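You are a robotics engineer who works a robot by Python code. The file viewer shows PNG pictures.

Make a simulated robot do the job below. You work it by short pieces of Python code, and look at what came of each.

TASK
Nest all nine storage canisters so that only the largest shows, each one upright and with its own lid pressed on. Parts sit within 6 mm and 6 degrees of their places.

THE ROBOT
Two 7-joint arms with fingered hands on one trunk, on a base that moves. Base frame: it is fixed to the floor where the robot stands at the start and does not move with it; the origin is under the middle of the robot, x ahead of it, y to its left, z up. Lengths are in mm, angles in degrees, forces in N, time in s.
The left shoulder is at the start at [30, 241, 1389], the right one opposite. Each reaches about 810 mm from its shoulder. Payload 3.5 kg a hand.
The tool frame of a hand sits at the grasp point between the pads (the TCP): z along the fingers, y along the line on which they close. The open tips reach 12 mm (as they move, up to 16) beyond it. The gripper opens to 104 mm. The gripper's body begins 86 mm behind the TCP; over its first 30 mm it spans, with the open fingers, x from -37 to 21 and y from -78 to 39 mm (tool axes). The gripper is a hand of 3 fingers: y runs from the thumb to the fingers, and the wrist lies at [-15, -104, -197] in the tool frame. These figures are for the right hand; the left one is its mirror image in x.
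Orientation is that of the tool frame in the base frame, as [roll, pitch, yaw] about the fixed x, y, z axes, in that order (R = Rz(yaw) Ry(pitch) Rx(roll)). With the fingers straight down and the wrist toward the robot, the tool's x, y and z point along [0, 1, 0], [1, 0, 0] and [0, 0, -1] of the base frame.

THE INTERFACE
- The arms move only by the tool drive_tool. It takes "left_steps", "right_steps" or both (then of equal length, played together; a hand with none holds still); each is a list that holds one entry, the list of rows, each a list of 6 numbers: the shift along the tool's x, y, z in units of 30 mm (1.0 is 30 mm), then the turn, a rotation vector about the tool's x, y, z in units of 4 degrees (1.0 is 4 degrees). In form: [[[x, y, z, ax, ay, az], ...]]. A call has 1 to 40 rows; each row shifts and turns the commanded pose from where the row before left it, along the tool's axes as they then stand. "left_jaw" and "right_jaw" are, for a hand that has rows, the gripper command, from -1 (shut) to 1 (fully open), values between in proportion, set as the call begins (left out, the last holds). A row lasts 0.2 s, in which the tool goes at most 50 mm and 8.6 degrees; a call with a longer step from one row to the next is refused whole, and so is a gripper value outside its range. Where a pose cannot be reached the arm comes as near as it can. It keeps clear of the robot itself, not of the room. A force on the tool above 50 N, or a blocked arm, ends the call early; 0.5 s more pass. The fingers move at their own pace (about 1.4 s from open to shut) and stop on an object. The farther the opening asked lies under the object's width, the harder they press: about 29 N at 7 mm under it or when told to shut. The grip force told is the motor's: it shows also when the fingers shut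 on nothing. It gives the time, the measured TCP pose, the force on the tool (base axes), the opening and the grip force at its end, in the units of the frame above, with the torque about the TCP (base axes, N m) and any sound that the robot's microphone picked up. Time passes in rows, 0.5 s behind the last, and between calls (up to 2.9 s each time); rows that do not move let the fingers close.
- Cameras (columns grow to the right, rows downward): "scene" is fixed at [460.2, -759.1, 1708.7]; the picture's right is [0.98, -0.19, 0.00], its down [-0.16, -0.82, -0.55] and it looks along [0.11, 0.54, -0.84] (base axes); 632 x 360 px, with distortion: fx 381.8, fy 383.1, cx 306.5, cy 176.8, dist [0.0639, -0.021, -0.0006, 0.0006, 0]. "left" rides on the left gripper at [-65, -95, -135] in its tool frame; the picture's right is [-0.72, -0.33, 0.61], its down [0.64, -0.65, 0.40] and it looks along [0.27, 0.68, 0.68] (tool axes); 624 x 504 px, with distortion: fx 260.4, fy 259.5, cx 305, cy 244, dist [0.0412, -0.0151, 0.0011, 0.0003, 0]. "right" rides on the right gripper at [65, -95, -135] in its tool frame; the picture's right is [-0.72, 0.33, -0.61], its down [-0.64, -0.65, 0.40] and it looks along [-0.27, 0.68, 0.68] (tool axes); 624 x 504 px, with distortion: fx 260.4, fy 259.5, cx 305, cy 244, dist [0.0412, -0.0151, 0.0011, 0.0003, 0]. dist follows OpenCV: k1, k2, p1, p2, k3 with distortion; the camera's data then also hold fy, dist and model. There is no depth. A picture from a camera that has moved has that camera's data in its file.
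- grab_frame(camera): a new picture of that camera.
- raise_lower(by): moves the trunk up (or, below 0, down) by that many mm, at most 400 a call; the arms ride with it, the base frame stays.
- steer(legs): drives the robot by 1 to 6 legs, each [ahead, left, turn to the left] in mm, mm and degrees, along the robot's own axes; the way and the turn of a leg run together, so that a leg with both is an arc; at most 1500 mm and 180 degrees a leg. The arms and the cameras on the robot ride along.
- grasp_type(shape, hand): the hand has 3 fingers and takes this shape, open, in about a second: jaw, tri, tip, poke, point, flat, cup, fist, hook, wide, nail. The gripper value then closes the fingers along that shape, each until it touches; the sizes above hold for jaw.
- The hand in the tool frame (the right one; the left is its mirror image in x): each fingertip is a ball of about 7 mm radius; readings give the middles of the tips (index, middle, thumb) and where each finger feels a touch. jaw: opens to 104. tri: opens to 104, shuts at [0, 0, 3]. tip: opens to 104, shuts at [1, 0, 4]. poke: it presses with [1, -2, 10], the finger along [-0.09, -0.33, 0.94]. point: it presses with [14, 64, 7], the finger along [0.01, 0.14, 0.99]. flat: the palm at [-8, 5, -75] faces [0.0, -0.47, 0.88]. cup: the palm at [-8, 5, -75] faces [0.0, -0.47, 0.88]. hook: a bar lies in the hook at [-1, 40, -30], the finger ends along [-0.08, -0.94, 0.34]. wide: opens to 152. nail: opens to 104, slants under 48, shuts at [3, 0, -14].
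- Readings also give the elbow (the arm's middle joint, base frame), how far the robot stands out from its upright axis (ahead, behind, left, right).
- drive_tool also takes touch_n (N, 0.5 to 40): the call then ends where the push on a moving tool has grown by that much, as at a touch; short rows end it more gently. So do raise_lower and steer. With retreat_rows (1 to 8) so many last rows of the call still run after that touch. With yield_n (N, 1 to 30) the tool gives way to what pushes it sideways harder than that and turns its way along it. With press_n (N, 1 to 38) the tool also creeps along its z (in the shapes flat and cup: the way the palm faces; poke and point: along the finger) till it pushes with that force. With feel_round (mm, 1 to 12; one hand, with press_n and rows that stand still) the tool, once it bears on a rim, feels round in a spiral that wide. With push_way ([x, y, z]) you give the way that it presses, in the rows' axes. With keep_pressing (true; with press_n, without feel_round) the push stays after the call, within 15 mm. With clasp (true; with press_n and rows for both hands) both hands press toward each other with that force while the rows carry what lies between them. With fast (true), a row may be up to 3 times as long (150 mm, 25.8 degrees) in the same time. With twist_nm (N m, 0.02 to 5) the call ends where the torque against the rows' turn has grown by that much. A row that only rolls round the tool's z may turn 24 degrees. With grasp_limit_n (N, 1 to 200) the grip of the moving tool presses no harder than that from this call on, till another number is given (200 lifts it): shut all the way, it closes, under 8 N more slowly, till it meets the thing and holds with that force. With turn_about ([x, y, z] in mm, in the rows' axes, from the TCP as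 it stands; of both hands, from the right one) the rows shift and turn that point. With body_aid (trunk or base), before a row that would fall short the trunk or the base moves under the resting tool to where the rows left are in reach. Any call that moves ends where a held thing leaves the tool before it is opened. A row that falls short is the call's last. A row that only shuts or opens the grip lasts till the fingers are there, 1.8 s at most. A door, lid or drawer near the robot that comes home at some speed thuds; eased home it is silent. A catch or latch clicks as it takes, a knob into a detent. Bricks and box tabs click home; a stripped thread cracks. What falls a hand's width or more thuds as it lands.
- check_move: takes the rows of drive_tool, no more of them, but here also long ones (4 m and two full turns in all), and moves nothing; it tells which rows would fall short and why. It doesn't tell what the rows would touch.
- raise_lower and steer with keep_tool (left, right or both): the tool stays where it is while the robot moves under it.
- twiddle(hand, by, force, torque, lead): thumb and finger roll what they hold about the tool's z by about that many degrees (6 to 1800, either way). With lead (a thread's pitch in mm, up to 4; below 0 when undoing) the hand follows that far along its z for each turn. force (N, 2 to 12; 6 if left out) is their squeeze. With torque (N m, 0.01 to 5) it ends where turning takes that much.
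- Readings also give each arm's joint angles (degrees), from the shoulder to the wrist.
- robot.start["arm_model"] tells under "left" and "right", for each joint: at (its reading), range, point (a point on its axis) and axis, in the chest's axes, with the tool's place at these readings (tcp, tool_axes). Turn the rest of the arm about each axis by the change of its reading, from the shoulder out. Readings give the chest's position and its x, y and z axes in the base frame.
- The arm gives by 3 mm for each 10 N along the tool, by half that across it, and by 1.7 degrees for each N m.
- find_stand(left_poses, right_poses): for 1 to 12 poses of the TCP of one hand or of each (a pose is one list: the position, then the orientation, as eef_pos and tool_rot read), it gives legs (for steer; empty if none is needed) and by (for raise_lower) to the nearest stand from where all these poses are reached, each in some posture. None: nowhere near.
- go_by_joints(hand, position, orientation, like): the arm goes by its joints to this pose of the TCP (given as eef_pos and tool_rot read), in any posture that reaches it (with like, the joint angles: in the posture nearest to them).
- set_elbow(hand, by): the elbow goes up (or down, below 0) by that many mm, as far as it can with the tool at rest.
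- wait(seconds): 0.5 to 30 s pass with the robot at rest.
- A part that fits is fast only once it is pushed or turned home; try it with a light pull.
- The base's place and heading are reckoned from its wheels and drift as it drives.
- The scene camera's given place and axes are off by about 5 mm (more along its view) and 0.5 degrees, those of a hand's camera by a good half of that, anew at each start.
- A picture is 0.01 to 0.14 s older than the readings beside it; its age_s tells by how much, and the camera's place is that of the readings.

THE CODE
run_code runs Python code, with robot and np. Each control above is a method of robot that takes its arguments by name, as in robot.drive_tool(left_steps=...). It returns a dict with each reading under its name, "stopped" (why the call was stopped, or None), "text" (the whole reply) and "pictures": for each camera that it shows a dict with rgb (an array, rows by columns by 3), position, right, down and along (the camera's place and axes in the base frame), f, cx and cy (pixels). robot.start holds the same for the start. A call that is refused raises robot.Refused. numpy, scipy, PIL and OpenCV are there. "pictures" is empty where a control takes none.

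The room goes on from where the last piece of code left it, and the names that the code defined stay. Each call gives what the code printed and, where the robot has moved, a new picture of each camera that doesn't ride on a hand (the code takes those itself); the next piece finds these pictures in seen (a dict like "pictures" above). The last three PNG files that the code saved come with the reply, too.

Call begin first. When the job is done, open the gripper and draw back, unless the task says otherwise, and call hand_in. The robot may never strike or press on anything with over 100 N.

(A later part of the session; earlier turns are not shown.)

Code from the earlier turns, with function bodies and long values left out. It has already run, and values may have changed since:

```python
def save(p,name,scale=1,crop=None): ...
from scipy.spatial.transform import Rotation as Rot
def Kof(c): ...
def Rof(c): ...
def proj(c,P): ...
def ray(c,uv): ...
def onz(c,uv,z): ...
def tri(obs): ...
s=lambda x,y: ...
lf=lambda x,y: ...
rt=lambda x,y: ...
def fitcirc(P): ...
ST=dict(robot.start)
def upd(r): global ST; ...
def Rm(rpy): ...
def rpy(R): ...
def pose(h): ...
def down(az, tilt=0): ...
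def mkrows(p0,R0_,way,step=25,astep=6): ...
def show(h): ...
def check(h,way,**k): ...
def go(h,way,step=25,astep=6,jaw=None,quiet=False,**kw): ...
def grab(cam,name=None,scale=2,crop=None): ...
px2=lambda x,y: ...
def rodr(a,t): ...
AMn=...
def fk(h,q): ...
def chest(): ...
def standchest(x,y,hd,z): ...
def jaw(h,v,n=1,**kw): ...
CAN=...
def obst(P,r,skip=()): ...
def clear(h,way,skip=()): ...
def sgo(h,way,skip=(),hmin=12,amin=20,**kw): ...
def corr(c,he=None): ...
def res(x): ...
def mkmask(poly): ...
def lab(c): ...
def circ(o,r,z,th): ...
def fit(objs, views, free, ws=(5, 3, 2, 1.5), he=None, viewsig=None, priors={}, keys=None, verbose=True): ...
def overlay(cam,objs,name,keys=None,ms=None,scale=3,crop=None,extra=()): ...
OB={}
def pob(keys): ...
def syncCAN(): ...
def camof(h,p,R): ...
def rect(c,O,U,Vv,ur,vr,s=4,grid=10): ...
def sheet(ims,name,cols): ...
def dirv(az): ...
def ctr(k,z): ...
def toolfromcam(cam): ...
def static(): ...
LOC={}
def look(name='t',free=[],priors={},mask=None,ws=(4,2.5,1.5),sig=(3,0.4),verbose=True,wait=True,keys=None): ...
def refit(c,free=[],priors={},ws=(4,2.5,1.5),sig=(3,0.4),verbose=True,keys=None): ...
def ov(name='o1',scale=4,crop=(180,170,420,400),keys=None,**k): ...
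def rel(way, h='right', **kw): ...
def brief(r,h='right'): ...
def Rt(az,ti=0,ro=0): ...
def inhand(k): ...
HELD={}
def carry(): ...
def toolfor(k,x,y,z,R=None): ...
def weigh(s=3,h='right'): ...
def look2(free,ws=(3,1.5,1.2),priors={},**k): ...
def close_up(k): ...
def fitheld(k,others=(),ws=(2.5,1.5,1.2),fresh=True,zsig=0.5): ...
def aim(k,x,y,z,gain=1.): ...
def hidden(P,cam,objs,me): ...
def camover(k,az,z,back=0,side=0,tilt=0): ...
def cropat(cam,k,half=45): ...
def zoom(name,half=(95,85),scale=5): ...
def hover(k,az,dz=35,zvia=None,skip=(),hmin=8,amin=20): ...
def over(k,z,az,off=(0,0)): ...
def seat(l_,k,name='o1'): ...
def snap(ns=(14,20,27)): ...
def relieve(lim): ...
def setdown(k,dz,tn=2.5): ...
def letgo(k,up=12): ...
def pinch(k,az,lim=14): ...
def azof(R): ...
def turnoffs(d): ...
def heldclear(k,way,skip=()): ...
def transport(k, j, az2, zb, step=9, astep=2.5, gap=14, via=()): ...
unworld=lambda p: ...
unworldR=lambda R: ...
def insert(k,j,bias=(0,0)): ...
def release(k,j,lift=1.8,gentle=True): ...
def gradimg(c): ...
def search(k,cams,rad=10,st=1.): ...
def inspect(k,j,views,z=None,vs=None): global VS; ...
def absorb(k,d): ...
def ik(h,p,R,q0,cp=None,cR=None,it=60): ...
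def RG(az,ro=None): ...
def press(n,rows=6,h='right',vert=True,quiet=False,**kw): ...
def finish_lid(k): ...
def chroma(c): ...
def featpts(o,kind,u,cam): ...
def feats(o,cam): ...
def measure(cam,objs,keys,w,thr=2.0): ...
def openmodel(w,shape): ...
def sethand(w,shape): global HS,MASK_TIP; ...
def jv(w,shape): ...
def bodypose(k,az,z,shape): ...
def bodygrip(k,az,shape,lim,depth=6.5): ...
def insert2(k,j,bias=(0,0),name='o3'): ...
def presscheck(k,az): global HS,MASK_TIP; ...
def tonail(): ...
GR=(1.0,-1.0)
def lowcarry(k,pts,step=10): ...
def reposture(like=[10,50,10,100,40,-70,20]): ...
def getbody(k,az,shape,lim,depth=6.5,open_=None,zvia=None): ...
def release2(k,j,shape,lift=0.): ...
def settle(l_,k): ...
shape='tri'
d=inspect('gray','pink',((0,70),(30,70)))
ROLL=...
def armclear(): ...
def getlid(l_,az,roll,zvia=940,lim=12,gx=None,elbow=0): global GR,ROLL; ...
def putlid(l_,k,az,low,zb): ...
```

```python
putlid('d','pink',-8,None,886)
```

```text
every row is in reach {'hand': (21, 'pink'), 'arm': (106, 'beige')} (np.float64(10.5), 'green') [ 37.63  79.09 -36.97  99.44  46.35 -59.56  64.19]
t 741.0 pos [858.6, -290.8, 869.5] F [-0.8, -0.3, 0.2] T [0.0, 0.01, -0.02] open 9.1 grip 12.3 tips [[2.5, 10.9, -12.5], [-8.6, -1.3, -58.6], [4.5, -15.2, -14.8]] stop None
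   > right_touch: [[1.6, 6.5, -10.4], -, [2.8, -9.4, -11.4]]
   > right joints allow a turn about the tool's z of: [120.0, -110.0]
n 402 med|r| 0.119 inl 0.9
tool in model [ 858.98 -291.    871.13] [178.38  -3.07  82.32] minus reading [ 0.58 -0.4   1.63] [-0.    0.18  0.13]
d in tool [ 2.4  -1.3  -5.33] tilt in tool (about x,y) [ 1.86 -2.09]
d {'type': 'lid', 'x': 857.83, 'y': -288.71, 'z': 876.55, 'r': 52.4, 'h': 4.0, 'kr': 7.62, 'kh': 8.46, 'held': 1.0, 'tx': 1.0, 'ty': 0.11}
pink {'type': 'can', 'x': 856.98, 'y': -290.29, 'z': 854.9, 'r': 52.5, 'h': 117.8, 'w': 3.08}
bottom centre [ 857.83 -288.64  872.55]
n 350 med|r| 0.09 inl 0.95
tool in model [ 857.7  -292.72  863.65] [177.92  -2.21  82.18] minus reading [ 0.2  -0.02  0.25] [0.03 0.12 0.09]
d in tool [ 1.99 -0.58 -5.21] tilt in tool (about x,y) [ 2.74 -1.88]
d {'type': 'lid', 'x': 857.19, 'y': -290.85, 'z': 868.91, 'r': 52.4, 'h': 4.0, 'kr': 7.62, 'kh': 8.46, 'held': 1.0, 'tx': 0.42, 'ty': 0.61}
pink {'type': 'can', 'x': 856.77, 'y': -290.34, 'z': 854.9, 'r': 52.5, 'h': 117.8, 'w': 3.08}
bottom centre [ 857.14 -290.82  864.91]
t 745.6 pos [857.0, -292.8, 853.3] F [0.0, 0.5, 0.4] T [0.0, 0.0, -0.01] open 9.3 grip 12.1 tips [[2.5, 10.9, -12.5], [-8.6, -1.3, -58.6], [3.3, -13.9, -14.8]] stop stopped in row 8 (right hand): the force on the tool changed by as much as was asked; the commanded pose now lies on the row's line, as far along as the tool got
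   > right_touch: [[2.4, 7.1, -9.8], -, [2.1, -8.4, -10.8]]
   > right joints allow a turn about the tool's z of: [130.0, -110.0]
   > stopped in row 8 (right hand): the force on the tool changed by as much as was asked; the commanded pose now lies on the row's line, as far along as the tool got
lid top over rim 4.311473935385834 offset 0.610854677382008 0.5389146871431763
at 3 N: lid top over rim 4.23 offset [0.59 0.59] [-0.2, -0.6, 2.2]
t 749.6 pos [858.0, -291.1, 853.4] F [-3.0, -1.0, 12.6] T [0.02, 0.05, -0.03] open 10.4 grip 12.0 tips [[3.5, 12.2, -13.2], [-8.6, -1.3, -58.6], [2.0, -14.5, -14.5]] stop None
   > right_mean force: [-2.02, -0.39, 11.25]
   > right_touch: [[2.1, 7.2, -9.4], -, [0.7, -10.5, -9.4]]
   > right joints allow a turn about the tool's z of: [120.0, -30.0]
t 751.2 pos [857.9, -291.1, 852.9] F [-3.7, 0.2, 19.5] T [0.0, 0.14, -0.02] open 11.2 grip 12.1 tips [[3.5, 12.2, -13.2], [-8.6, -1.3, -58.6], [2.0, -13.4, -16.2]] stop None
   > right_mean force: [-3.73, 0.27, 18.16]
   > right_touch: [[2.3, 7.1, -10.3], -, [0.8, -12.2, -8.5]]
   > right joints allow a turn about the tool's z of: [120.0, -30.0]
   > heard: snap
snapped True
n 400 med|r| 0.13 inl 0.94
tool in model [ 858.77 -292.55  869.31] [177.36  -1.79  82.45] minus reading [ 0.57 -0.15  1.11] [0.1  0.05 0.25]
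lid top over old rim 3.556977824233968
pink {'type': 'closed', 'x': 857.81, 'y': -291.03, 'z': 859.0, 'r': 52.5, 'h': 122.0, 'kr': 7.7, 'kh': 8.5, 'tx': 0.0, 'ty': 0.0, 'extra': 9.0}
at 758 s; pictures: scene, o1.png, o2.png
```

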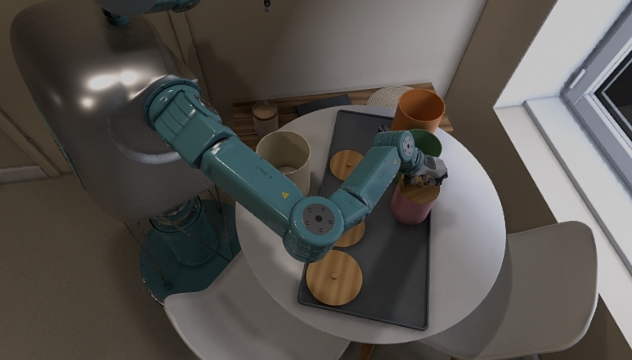

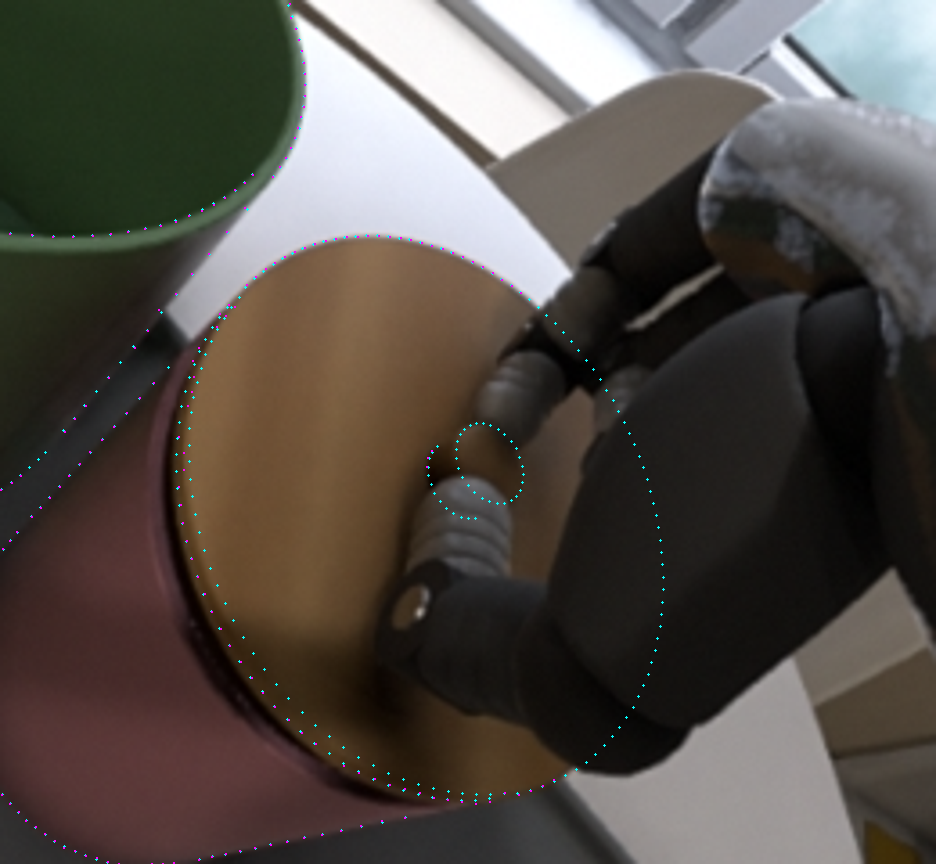

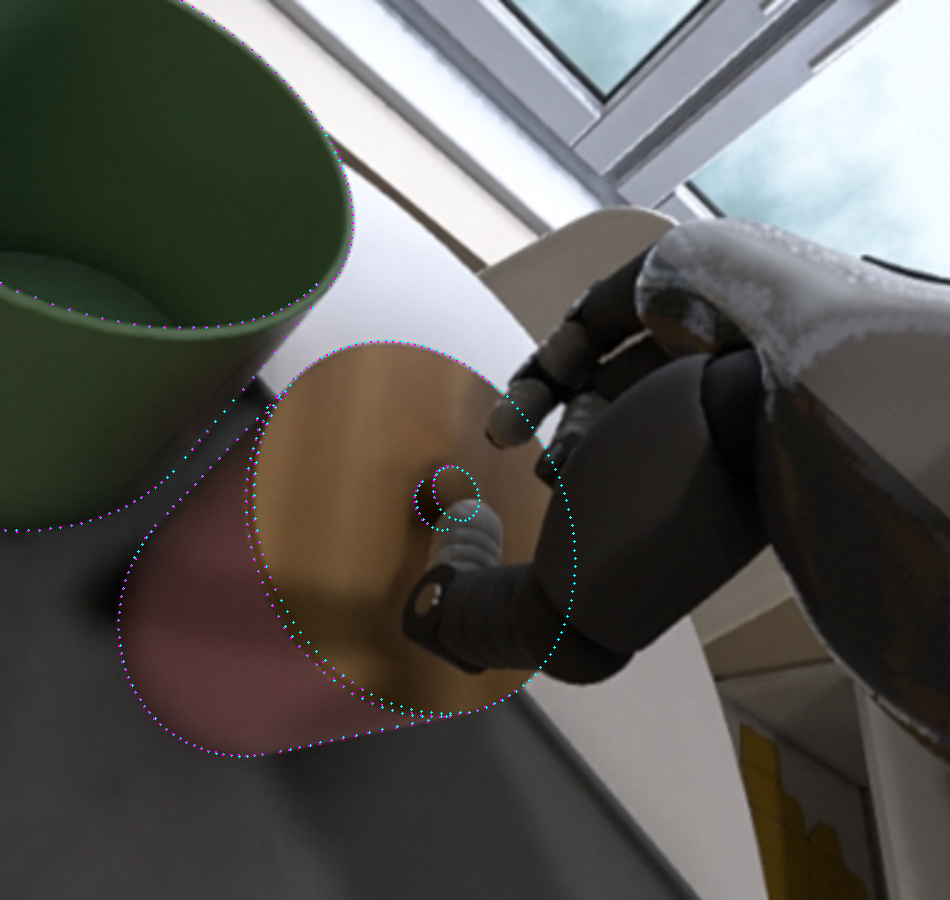

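```python
rel([(LOC['p']+[0,0,45],None)],step=12,quiet=True)
shape='wide';az=-10
def holdtest(k):
    v0=HELD[k][0].copy();p=LOC['p'].copy()
    r=rel([(p+[0,0,10],None),(p,None),(p+[0,0,10],None),(p,None)],step=10,hold=20);
    if r['stopped']:return False
    fitheld(k,zsig=2);print('slip in hand',HELD[k][0]-v0);return np.linalg.norm(HELD[k][0]-v0)<1.2
if getbody('pink',az,shape,29,depth=7):
    print(holdtest('pink'))
```

```text
({'hand': (52, 'green'), 'arm': (128, 'pink')}, np.float64(0.0), array([ 40.33,  74.59, -39.71,  97.08,  42.71, -64.6 ,  64.44])) 121.4
t 767.2 pos [857.6, -289.1, 858.3] F [2.4, -0.6, 5.1] T [0.11, 0.0, -0.03] open 100.0 grip 28.9 tips [[6.0, 55.1, 3.6], [-11.2, 53.1, 3.9], [0.4, -60.8, 1.0]] stop None
   > right_mean force: [1.31, -0.32, 4.5]
   > right_touch: [[6.0, 48.8, -1.2], [-10.7, 47.8, 4.3], [-0.3, -55.5, -2.1]]
   > right joints allow a turn about the tool's z of: [110.0, -110.0]
pink in tool [-1.63 -2.81 -0.71] tilt in tool (about x,y) [ 0.15 -0.38]
t 769.0 pos [857.4, -287.3, 874.3] F [-5.3, 0.6, 19.6] T [0.17, 0.47, 0.02] open 65.6 grip 28.0 tips [[5.4, 30.1, 6.6], [-10.7, 38.1, 3.5], [-0.7, -30.5, 5.5]] stop None
   > right_touch: [[9.3, 32.7, 14.2], -, [2.0, -37.0, 14.0]]
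   > right joints allow a turn about the tool's z of: [120.0, -110.0]
mean force [-3.26, 0.57, 12.47] grip 28.9 open 16.2
n 215 med|r| 0.19 inl 0.87
tool in model [ 856.32 -288.41  872.43] [179.25  -0.8   79.88] minus reading [-2.18 -0.61  1.83] [ 0.26 -0.2  -0.22]
pink in tool [-1.31 -1.12  1.23] tilt in tool (about x,y) [-0.48 -0.04]
pink {'type': 'closed', 'x': 855.01, 'y': -289.5, 'z': 871.16, 'r': 52.5, 'h': 122.0, 'kr': 7.7, 'kh': 8.5, 'tx': 0.53, 'ty': -1.34, 'extra': 9.0, 'held': 1.0}
bottom centre [ 857.86 -288.37  749.2 ]
t 778.3 pos [857.8, -287.5, 874.0] F [-6.1, 1.7, 18.5] T [-0.07, -0.01, 0.02] open 9.7 grip 29.0 tips [[9.0, 5.3, 0.8], [-11.1, 8.1, 1.2], [-0.4, -2.2, -1.2]] stop None
   > right_mean force: [-5.46, 2.03, 19.4]
   > right_touch: [[6.6, 5.3, 8.9], [-9.4, 5.3, 8.1], [-0.8, -4.1, 6.6]]
   > right joints allow a turn about the tool's z of: [120.0, -110.0]
n 270 med|r| 0.146 inl 0.91
tool in model [ 858.19 -287.88  874.9 ] [179.31  -0.53  80.53] minus reading [ 0.39 -0.38  0.9 ] [-0.13  0.23  0.43]
pink in tool [-2.15 -2.48  1.39] tilt in tool (about x,y) [-1.04  0.87]
pink {'type': 'closed', 'x': 855.41, 'y': -289.59, 'z': 873.45, 'r': 52.5, 'h': 122.0, 'kr': 7.7, 'kh': 8.5, 'tx': 1.1, 'ty': -1.94, 'extra': 9.0, 'held': 1.0}
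bottom centre [ 859.53 -287.26  751.55]
slip in hand [-0.84 -1.36  0.16]
False
at 779 s; pictures: scene, o1.png
```

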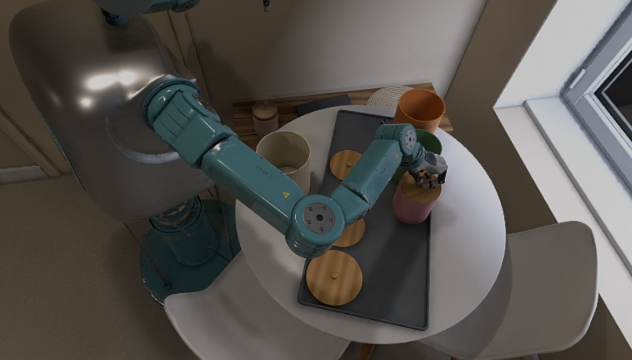

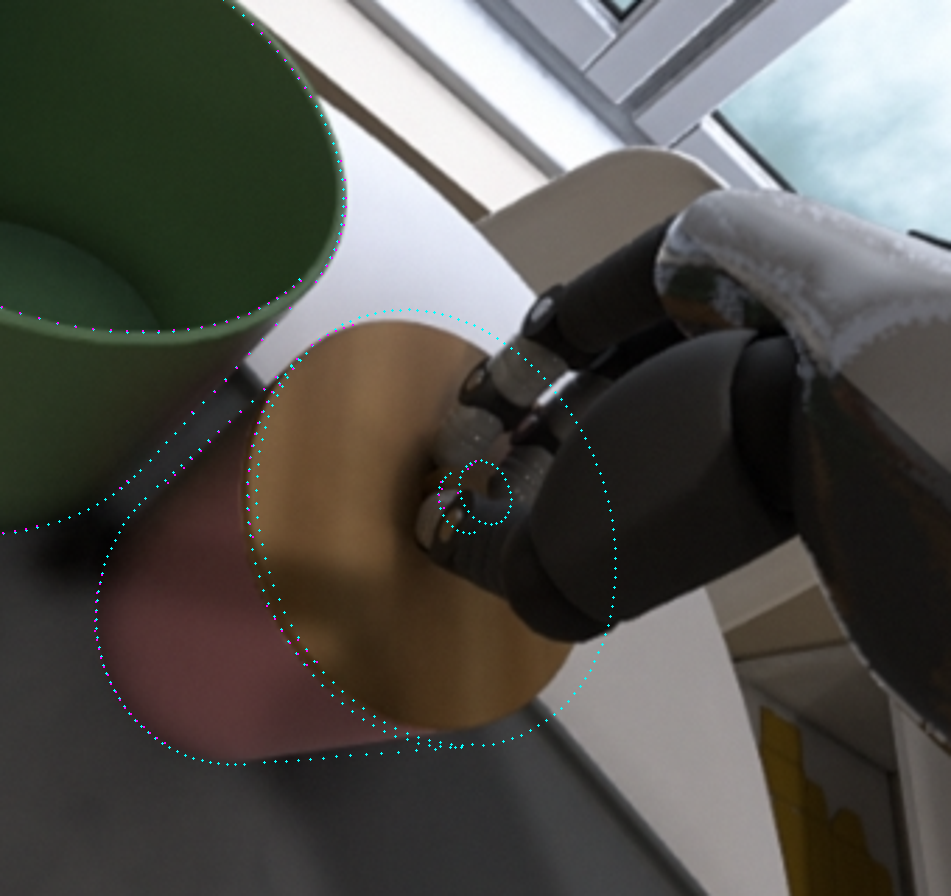

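```python
HELD.clear();OB['pink'].pop('held');OB['pink'].update(x=857.8,y=-291.,z=859.,tx=0.,ty=0.)
r=rel([(LOC['p']+[0,0,35],None)],step=5)
r=jaw('right',jv(122,'wide'));brief(r);sethand(122,'wide')
look(verbose=False,keys=[a for a in static() if a!='pink']);print(search('pink',[LOC['cam']],8))
refit(LOC['raw'],free=[(['pink'],f) for f in('x','y','z','tx','ty')],ws=(2,1.2),priors={('pink','z'):(859,0.5)});pob(['pink']);zoom('o1',half=(190,180),scale=2.5)
OB['pink'].update(z=859.,tx=0.,ty=0.)
```

```text
t 780.3 pos [857.3, -290.3, 881.9] F [0.2, -0.2, -0.3] T [-0.04, 0.01, -0.02] open 0.2 grip 12.7 tips [[7.5, 7.5, 4.7], [-10.8, 3.5, 3.8], [-0.1, -4.2, 2.1]] stop stopped in row 6 (right hand): the held thing left the tool; the commanded pose is now the measured one
   > right joints allow a turn about the tool's z of: [120.0, -110.0]
   > stopped in row 6 (right hand): the held thing left the tool; the commanded pose is now the measured one
t 781.6 pos [857.3, -290.3, 881.7] F [0.1, -0.1, -0.1] T [0.01, 0.0, 0.02] open 122.5 grip 0.0 tips [[5.4, 67.0, -2.0], [-10.6, 68.3, -1.7], [3.4, -68.4, -4.4]] stop None
   > right_mean force: [0.03, 0.03, -0.09]
   > right joints allow a turn about the tool's z of: [120.0, -110.0]
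[2. 0.]
n 385 med|r| 0.139 inl 0.89
tool in model [ 857.88 -290.32  882.92] [179.96  -0.14  80.18] minus reading [ 0.58 -0.02  1.22] [-0.04  0.17  0.18]
pink {'type': 'closed', 'x': 860.18, 'y': -291.5, 'z': 858.45, 'r': 52.5, 'h': 122.0, 'kr': 7.7, 'kh': 8.5, 'tx': -0.16, 'ty': 0.28, 'extra': 9.0}
at 782 s; pictures: scene, o1.png
```

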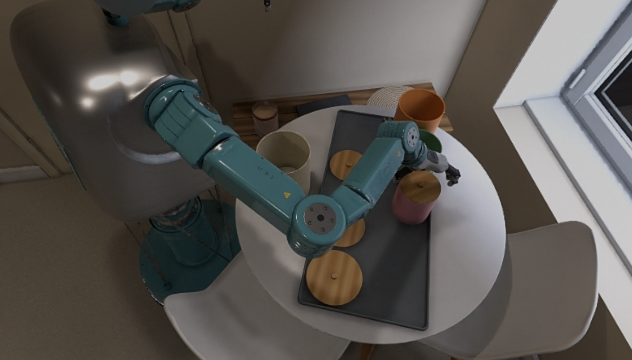

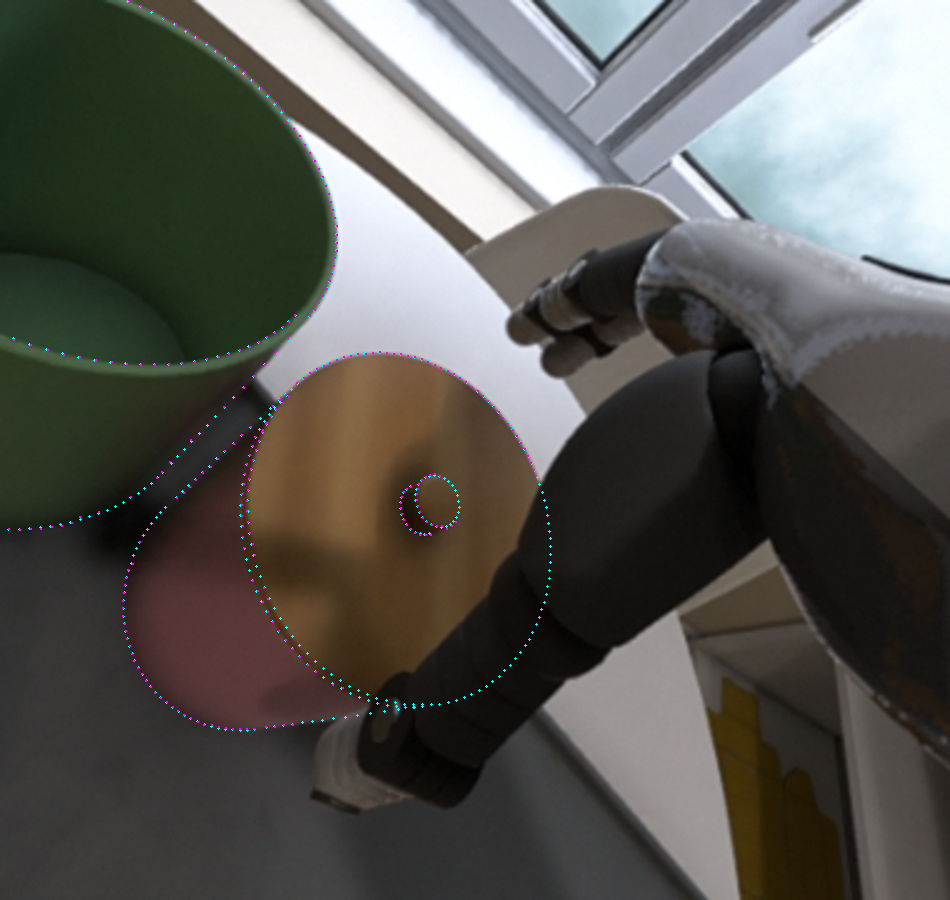

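```python
def bodypose(k,az,z,shape):
    R=down(az);return ctr(k,z)-R@np.array([0,0,0] if shape=='tri' else [-1.3,-1.5,0]),R
k='pink'
r=rel([bodypose(k,az,OB[k]['z']+12,shape)],step=4,quiet=True)
r=rel([bodypose(k,az,OB[k]['z']-12,shape)],step=3,touch_n=3)
if not r['stopped']:
    r=jaw('right',-1,n=4,grasp_limit_n=6);brief(r);sethand(105,shape)
    r=jaw('right',-1,n=5,grasp_limit_n=16);brief(r)
    look(verbose=False,free=[([k],f) for f in'xy'],ws=(4,2,1.2));HELD[k]=(inhand(k),0);OB[k]['held']=True;zoom('o1',half=(190,180),scale=2.5)
```

```text
t 785.2 pos [862.4, -290.4, 846.4] F [-0.4, 0.2, -0.8] T [0.02, 0.01, -0.01] open 121.9 grip 0.1 tips [[5.4, 67.0, -2.0], [-10.6, 68.3, -1.7], [-0.5, -68.4, -4.1]] stop None
   > right joints allow a turn about the tool's z of: [110.0, -100.0]
t 786.9 pos [861.4, -291.0, 846.3] F [0.4, -0.5, 1.4] T [0.02, -0.13, -0.03] open 106.2 grip 6.6 tips [[6.1, 59.2, 2.5], [-11.4, 52.0, 4.1], [-0.3, -61.8, -0.9]] stop None
   > right_mean force: [0.87, 0.1, 0.72]
   > right_touch: [[6.7, 47.4, -11.8], [-9.7, 46.2, 3.7], [-0.1, -57.0, -10.0]]
   > right joints allow a turn about the tool's z of: [110.0, -100.0]
t 788.1 pos [860.9, -290.9, 846.7] F [-0.8, 0.2, 2.8] T [0.03, -0.09, -0.03] open 104.8 grip 16.1 tips [[6.2, 57.8, 3.3], [-11.4, 52.0, 4.1], [-0.4, -61.1, 0.0]] stop None
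   > right_mean force: [-0.76, 0.03, 2.75]
   > right_touch: [[6.7, 47.6, -11.3], [-10.7, 46.9, 3.9], [0.8, -56.1, -10.1]]
   > right joints allow a turn about the tool's z of: [110.0, -100.0]
pink in tool [ -0.91  -3.94 -11.  ] tilt in tool (about x,y) [ 0.16 -0.22]
at 789 s; pictures: scene, o1.png
```

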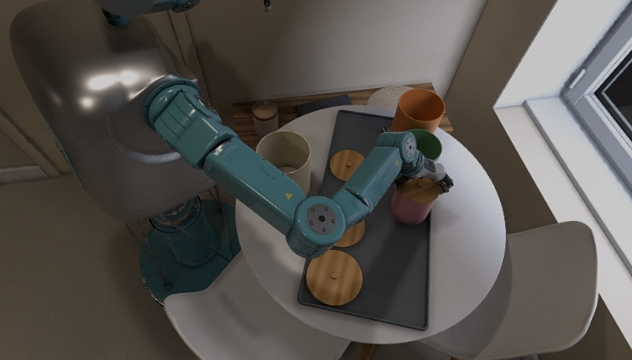

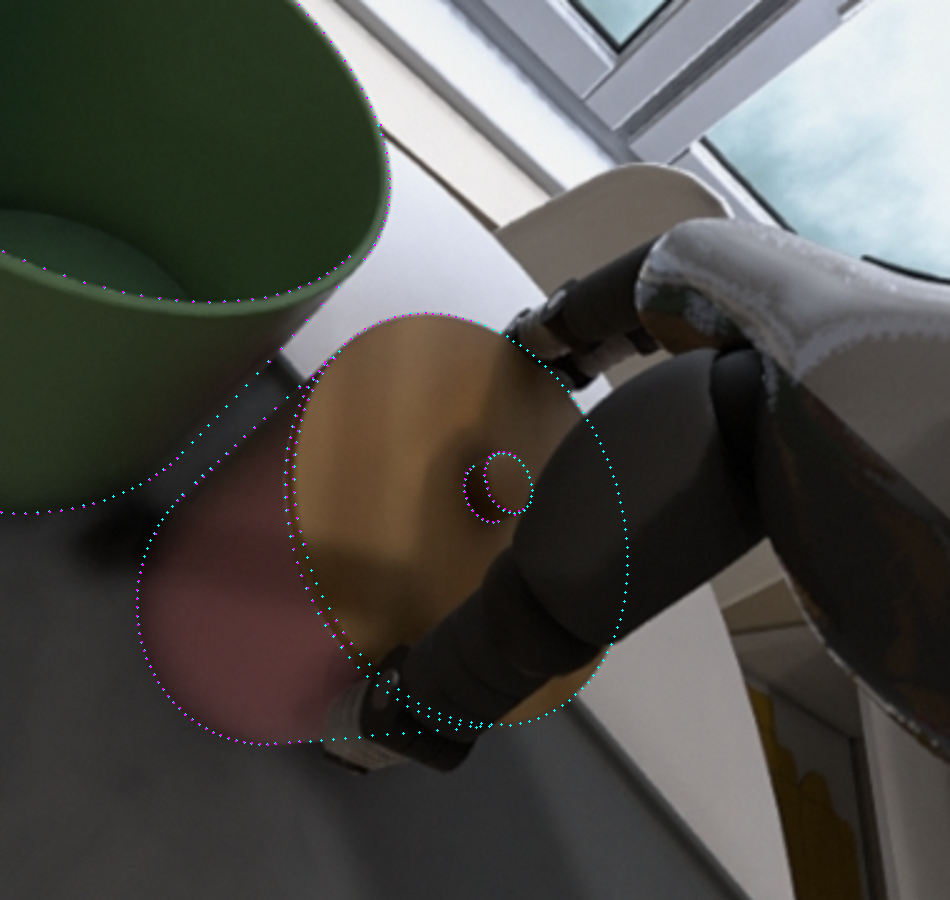

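```python
v0=HELD[k][0].copy()
r=rel([(LOC['p']+[0,0,9],None)],step=1.5);weigh(3);fitheld(k,zsig=3);print('slip',HELD[k][0]-v0);zoom('o1',half=(190,180),scale=2.5)
```

```text
t 790.2 pos [861.7, -290.3, 853.2] F [-0.1, 0.4, -5.0] T [0.09, 0.11, 0.03] open 96.2 grip 16.1 tips [[6.2, 57.8, 3.3], [-11.0, 54.9, 4.0], [0.3, -59.2, 0.4]] stop None
   > right_touch: [[7.0, 51.0, -7.6], [-10.6, 51.3, 3.6], [1.2, -51.5, -7.6]]
   > right joints allow a turn about the tool's z of: [110.0, -110.0]
mean force [-0.85, 0.55, -4.87] grip 16.5 open 96.4
n 328 med|r| 0.123 inl 0.99
tool in model [ 862.15 -290.47  854.23] [-179.85   -0.15   80.  ] minus reading [-0.55  0.23  0.13] [-0.22  0.19 -0.1 ]
pink in tool [-0.5  -0.42 -6.57] tilt in tool (about x,y) [ 0.75 -1.45]
pink {'type': 'closed', 'x': 861.66, 'y': -290.91, 'z': 860.8, 'r': 52.5, 'h': 122.0, 'kr': 7.7, 'kh': 8.5, 'tx': -1.12, 'ty': 1.11, 'extra': 9.0, 'held': 1.0}
bottom centre [ 859.31 -293.3   738.84]
slip [0.41 3.53 4.43]
at 794 s; pictures: scene, o1.png
```

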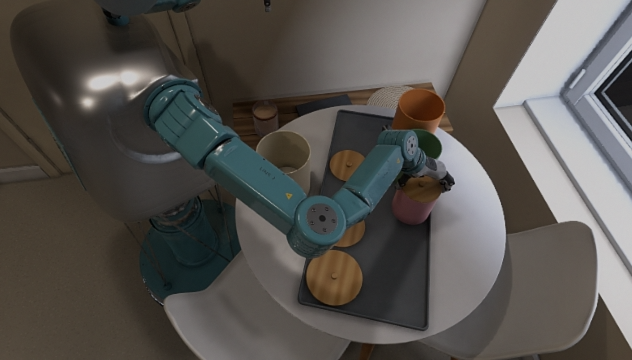

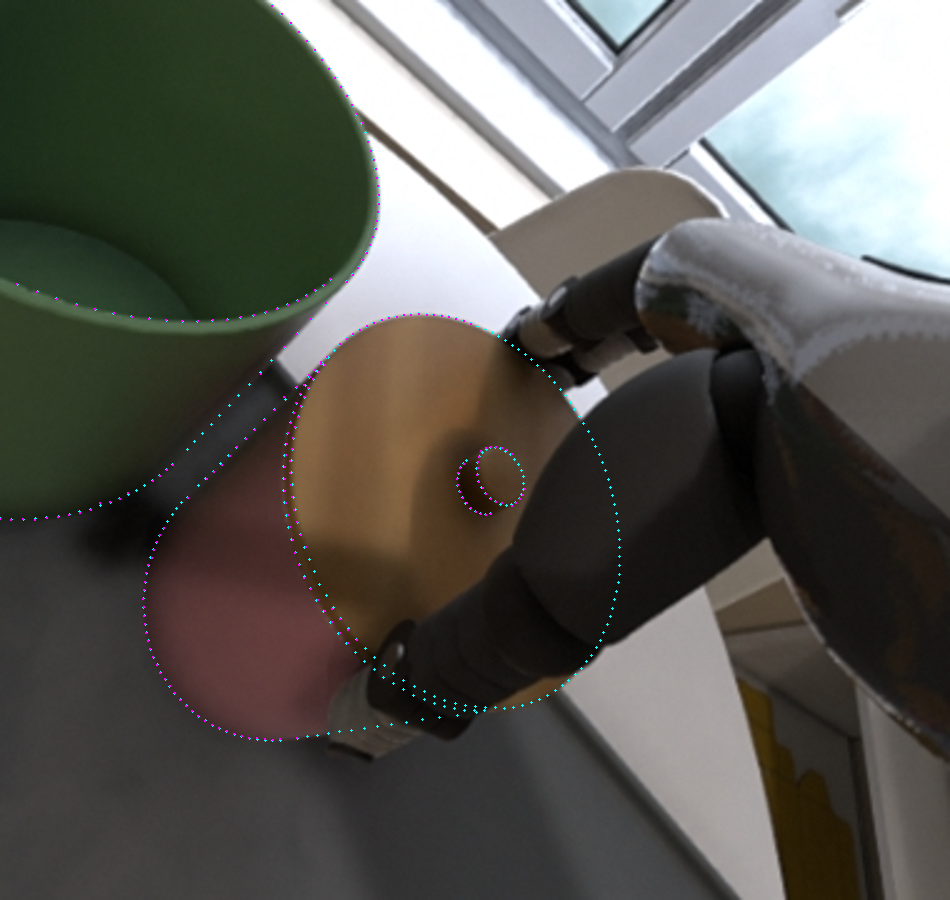

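```python
v0=HELD[k][0].copy()
r=rel([(LOC['p']+[0,0,6],None)],step=1.5);weigh(8);fitheld(k,zsig=3);print('slip',HELD[k][0]-v0)
if r['stopped'] is None and np.linalg.norm(HELD[k][0]-v0)<1.5:
    print(holdtest(k))
zoom('o1',half=(190,180),scale=2.5)
```

```text
t 795.0 pos [863.1, -290.9, 861.4] F [0.0, 0.6, -3.9] T [0.01, 0.03, 0.05] open 94.6 grip 15.6 tips [[6.9, 56.8, 3.6], [-11.0, 53.5, 5.0], [0.9, -60.1, 1.1]] stop None
   > right_touch: [[6.5, 51.7, -5.1], [-10.9, 50.0, 4.8], [0.6, -53.0, -6.5]]
   > right joints allow a turn about the tool's z of: [110.0, -110.0]
mean force [-1.1, 0.68, -2.56] grip 16.2 open 95.9
n 231 med|r| 0.106 inl 0.99
tool in model [ 862.23 -290.13  862.89] [180.    -0.23  80.05] minus reading [ 0.33 -0.33  0.29] [-0.15  0.13 -0.05]
pink in tool [-1.23  0.19 -7.19] tilt in tool (about x,y) [ 1.71 -3.2 ]
pink {'type': 'closed', 'x': 862.2, 'y': -291.41, 'z': 870.08, 'r': 52.5, 'h': 122.0, 'kr': 7.7, 'kh': 8.5, 'tx': -2.64, 'ty': 2.2, 'extra': 9.0, 'held': 1.0}
bottom centre [ 857.53 -297.01  748.3 ]
slip [-0.73  0.61 -0.62]
t 805.0 pos [865.2, -292.4, 871.9] F [0.3, -0.1, 2.0] T [-0.03, 0.06, -0.03] open 77.1 grip 6.7 tips [[5.8, 39.0, 4.5], [-11.2, 36.7, 3.6], [0.0, -43.2, 5.4]] stop stopped in row 6 (right hand): the held thing left the tool; the commanded pose is now the measured one
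   > right_mean force: [2.66, -1.38, 12.43]
   > right_touch: [-, -, [2.9, -48.1, 11.6]]
   > right joints allow a turn about the tool's z of: [110.0, -100.0]
   > stopped in row 6 (right hand): the held thing left the tool; the commanded pose is now the measured one
False
at 805 s; pictures: scene, o1.png
```

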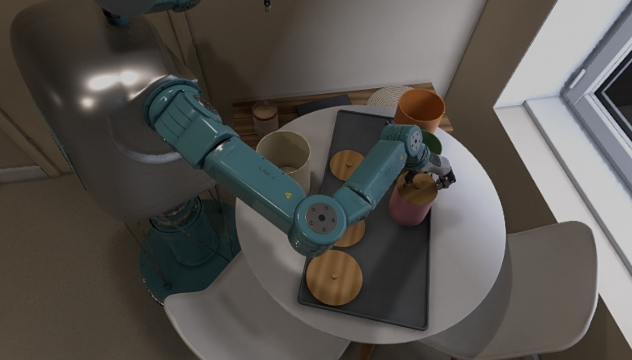

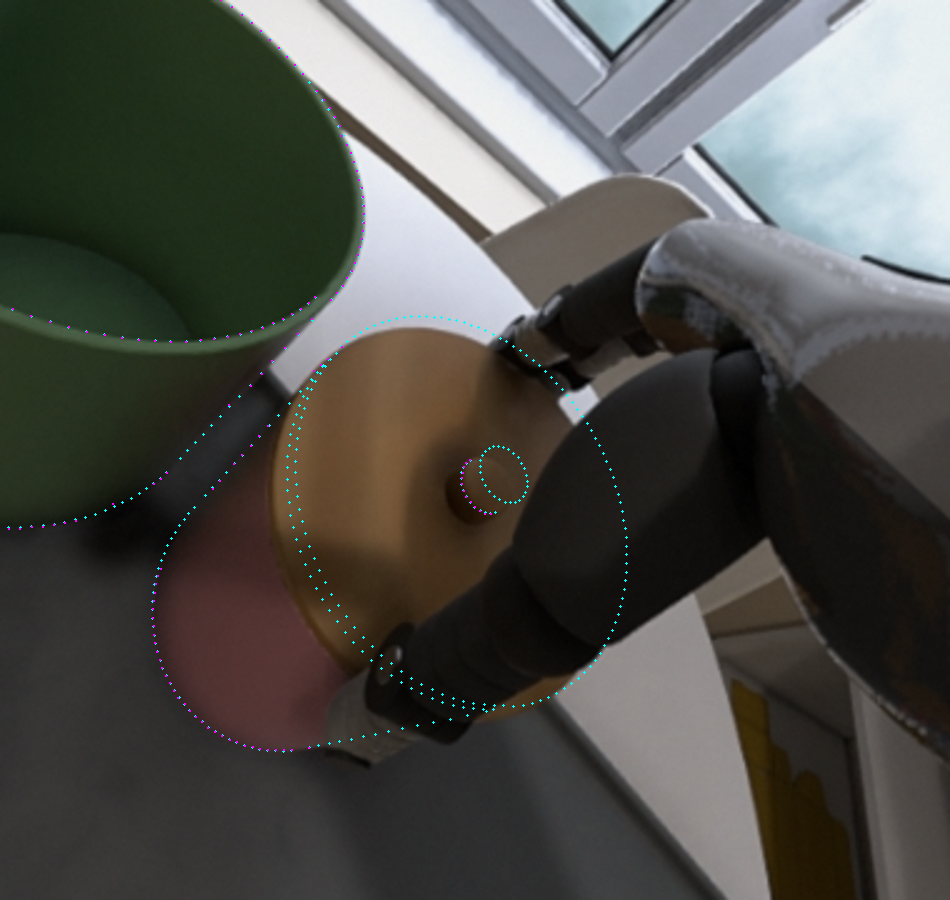

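```python
HELD.clear();OB['pink'].pop('held');OB['pink'].update(x=860.,y=-293.,z=859.,tx=0.,ty=0.)
r=rel([(LOC['p']+[0,0,12],None)],step=4)
r=jaw('right',jv(122,'wide'));sethand(122,'wide')
r=rel([(LOC['p']+[0,0,20],None)],step=5,quiet=True)
look(verbose=False,keys=[a for a in static() if a!='pink']);print(search('pink',[LOC['cam']],14))
refit(LOC['raw'],free=[(['pink'],f) for f in('x','y','z','tx','ty')],ws=(2,1.2),priors={('pink','z'):(859,0.5)});pob(['pink']);zoom('o1',half=(190,180),scale=2.5)
OB['pink'].update(z=859.,tx=0.,ty=0.);syncCAN()
```

```text
t 805.9 pos [865.3, -290.5, 874.2] F [-0.9, -0.1, 1.3] T [0.02, -0.03, -0.01] open 43.9 grip 13.3 tips [[5.8, 27.7, 2.6], [-10.6, 26.0, 1.9], [1.8, -27.9, 3.2]] stop stopped in row 2 (right hand): the held thing left the tool; the commanded pose is now the measured one
   > right_touch: [-, -, [-1.1, -22.2, 6.3]]
   > right joints allow a turn about the tool's z of: [110.0, -100.0]
   > stopped in row 2 (right hand): the held thing left the tool; the commanded pose is now the measured one
[-3. -4.]
n 375 med|r| 0.107 inl 0.94
tool in model [ 864.9  -292.04  895.17] [179.88  -0.44  80.15] minus reading [0.1  0.26 0.67] [-0.14  0.1   0.15]
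pink {'type': 'closed', 'x': 857.34, 'y': -297.1, 'z': 858.38, 'r': 52.5, 'h': 122.0, 'kr': 7.7, 'kh': 8.5, 'tx': -0.07, 'ty': 0.2, 'extra': 9.0}
at 809 s; pictures: scene, o1.png
```

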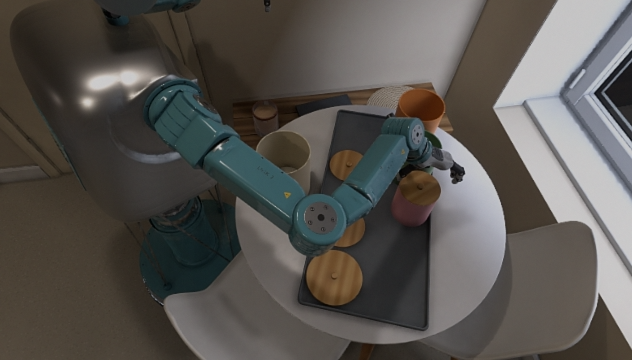

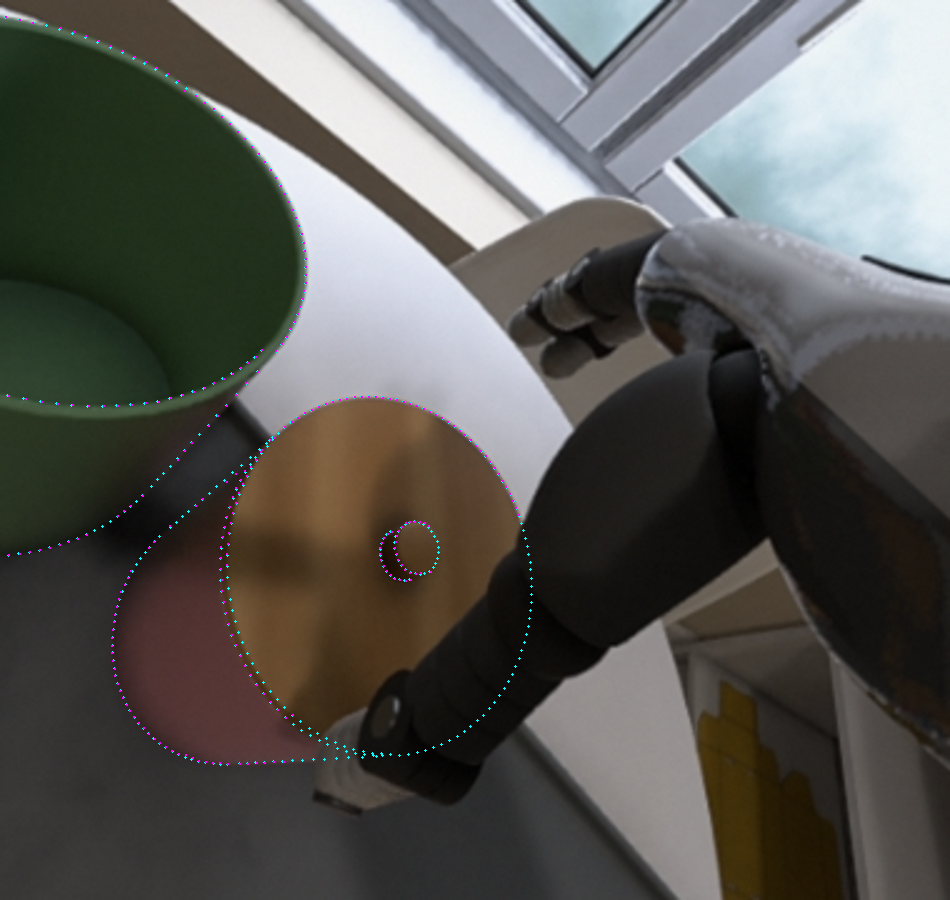

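```python
B=np.array([158.7,-68.8,0])
def chestat(hd,z,B=B):
    off=np.polyval(np.polyfit([1389,1211,1160],[11,45,59],2),z);pit=np.polyval(np.polyfit([1389,1211,1160],[1.57,7.07,9.6],2),z)
    Rz=Rm([0,0,hd]);return np.r_[B[:2],z]+Rz@np.array([off,0,0]),Rz@Rm([0,pit,0])
print(chestat(0,1090),chestat(0,1040))
def clasppose(h,c,r_,psi,roll=45,a=21,gap=0):
    s_=1 if h=='right' else -1;R=down(psi)@Rot.from_euler('y',s_*roll,degrees=True).as_matrix()
    mid=np.array(c,float)-s_*dirv(psi+90)*(np.sqrt((r_+7)**2-a*a)+gap);return mid-R@np.array([0.5*s_,0,3.3]),R
def bestik(h,p,R,cp,cR):
    out=[]
    for q0 in([20,30,0,90,20,-60,10],[40,50,-30,80,-40,-50,40],[30,60,20,90,60,-50,-30],[60,20,-40,70,0,-40,0]):
        q,e,el=ik(h,p,R,q0,cp,cR,it=40);rng=AMn[h]['rng'];m=np.min(np.minimum(q-rng[:,0],rng[:,1]-q))
        pts=fk(h,q)[2]@cR.T+cp;cl=min(min(obst(pts[3]+(pts[5]-pts[3])*t,58),obst(pts[3]+(pts[1]-pts[3])*t,58)) for t in np.linspace(0,1,5))
        out.append((e>0.5,-min(m,20)-min(cl[0],40)/2,q.round(),round(e,1),el.round(),round(cl[0]),cl[1]))
    return sorted(out,key=lambda a:a[:2])[0][2:]
sav=dict(CAN);CAN.pop('green');
for hd,z in((-24,1090),(-24,1130)):
    cp,cR=chestat(hd,z);print(hd,z)
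    for nm,c,r_,psi in(('pink',(857,-297,850),52.5,-14),('pinkup',(857,-297,1005),52.5,-14),('Gup',(738,-468,1005),52.5,-38),('Gdn',(738,-468,880),52.5,-38)):
        for h in('right','left'):print('  ',nm,h,*bestik(h,*clasppose(h,c,r_,psi),cp,cR))
CAN.update(sav)
```

```text
(array([ 240. ,  -68.8, 1090. ]), array([[ 0.97,  0.  ,  0.24],
       [ 0.  ,  1.  ,  0.  ],
       [-0.24,  0.  ,  0.97]])) (array([ 258.12,  -68.8 , 1040.  ]), array([[ 0.96,  0.  ,  0.3 ],
       [ 0.  ,  1.  ,  0.  ],
       [-0.3 ,  0.  ,  0.96]]))
-24 1090
   pink right [ 83.  -6. -18.  22.  58. -52.   3.] 0.1 [ 434. -410. 1004.] 155 pink
   pink left [ 57.   4.  -2.  72.  34. -68.  27.] 0.0 [565.  38. 886.] 58 beige
   pinkup right [ 94.  -4. -21.  33.  55. -66.  20.] 0.1 [ 440. -423. 1061.] 211 beige
   pinkup left [ 74.   5.  -2.  76.  32. -84.  37.] 0.0 [609.  21. 959.] 72 beige
   Gup right [ 66.  11.   1.  91.  35. -92.  42.] 0.0 [ 360. -485.  927.] 87 chair
   Gup left [ 90.  -7. -24.  43.  53. -68.  27.] 0.0 [ 599.  -54. 1038.] 86 beige
   Gdn right [ 51.  10.   2.  90.  35. -77.  34.] 0.0 [ 315. -459.  864.] 28 chair
   Gdn left [ 77.  -7. -23.  41.  53. -58.  17.] 0.0 [582. -48. 976.] 27 beige
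-24 1130
   pink right [ 83.  -9. -16.   9.  62. -45.  -8.] 18.6 [ 420. -398. 1033.] 156 pink
   pink left [ 55.   4.  -2.  63.  36. -60.  22.] 0.2 [554.  40. 928.] 60 orange
   pinkup right [ 97.  -9.  -3.  11.  45. -58.   5.] 0.6 [ 434. -402. 1131.] 245 beige
   pinkup left [ 68.   5.  -2.  72.  32. -79.  34.] 0.0 [590.  27. 986.] 84 beige
   Gup right [ 60.  10.   1.  88.  34. -86.  38.] 0.1 [ 340. -472.  951.] 102 chair
   Gup left [ 86.  -8. -23.  35.  54. -63.  19.] 0.0 [ 583.  -55. 1076.] 120 beige
   Gdn right [ 47.   9.   2.  84.  35. -71.  29.] 0.0 [ 300. -448.  900.] 50 chair
   Gdn left [ 82. -12. -19.  17.  59. -49.  -0.] 0.1 [ 569.  -65. 1053.] 87 beige
at 809 s; pictures: none, as the robot has not moved
```

```python
r=sgo('right',[((820,-270,960),down(10))],quiet=True);tonail();GR=(1.2,-1.0)
for a_ in(40,55,70,85):
  for ro in(0,-8):
    ROLL=ro;w=over('c',738,a_,GR);print(a_,ro,clear('right',[(np.r_[w[0][:2],950],w[1]),w],skip=('table',)))
show('right')
```

```text
40 0 ({'hand': (-12, 'beige'), 'arm': (20, 'beige')}, np.float64(0.0), array([ 26.36,  62.31, -44.54, 107.92,  34.55, -41.45,  37.52]))
40 -8 ({'hand': (0, 'beige'), 'arm': (41, 'beige')}, np.float64(0.0), array([ 26.43,  63.94, -44.35, 103.88,  48.56, -34.03,  30.4 ]))
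55 0 ({'hand': (-2, 'beige'), 'arm': (48, 'beige')}, np.float64(0.0), array([ 28.41,  62.99, -44.41, 102.6 ,  56.61, -35.84,   6.89]))
55 -8 ({'hand': (15, 'beige'), 'arm': (71, 'pink')}, np.float64(0.0), array([ 28.97,  62.44, -43.09,  96.97,  74.92, -35.38,  -6.01]))
70 0 ({'hand': (20, 'beige'), 'arm': (69, 'pink')}, np.float64(0.0), array([ 30.43,  60.96, -42.43,  95.9 ,  78.98, -39.86, -26.15]))
70 -8 ({'hand': (39, 'beige'), 'arm': (45, 'pink')}, np.float64(0.0), array([ 31.49,  58.16, -39.73,  88.88,  90.69, -46.27, -34.3 ]))
85 0 ({'hand': (49, 'beige'), 'arm': (47, 'pink')}, np.float64(0.0), array([ 33.31,  56.91, -39.94,  88.17,  91.32, -50.95, -50.91]))
85 -8 ({'hand': (29, 'pink'), 'arm': (26, 'pink')}, np.float64(0.0), array([ 36.35,  53.08, -38.59,  79.93,  96.6 , -59.8 , -53.58]))
right t 813.5 pos [821.3, -269.0, 960.1] rot [179.9, 0.2, 100.0] F [-1.1, 0.4, 0.3] T [-0.02, 0.01, 0.02] open 22.7 grip 0.1 elbow [514.0, -491.9, 1145.6] q [43.0, 87.7, -31.8, 109.1, 63.8, -63.9, 43.9] chest [209.9, -39.8, 1160.0] stop None
at 814 s; pictures: scene
```

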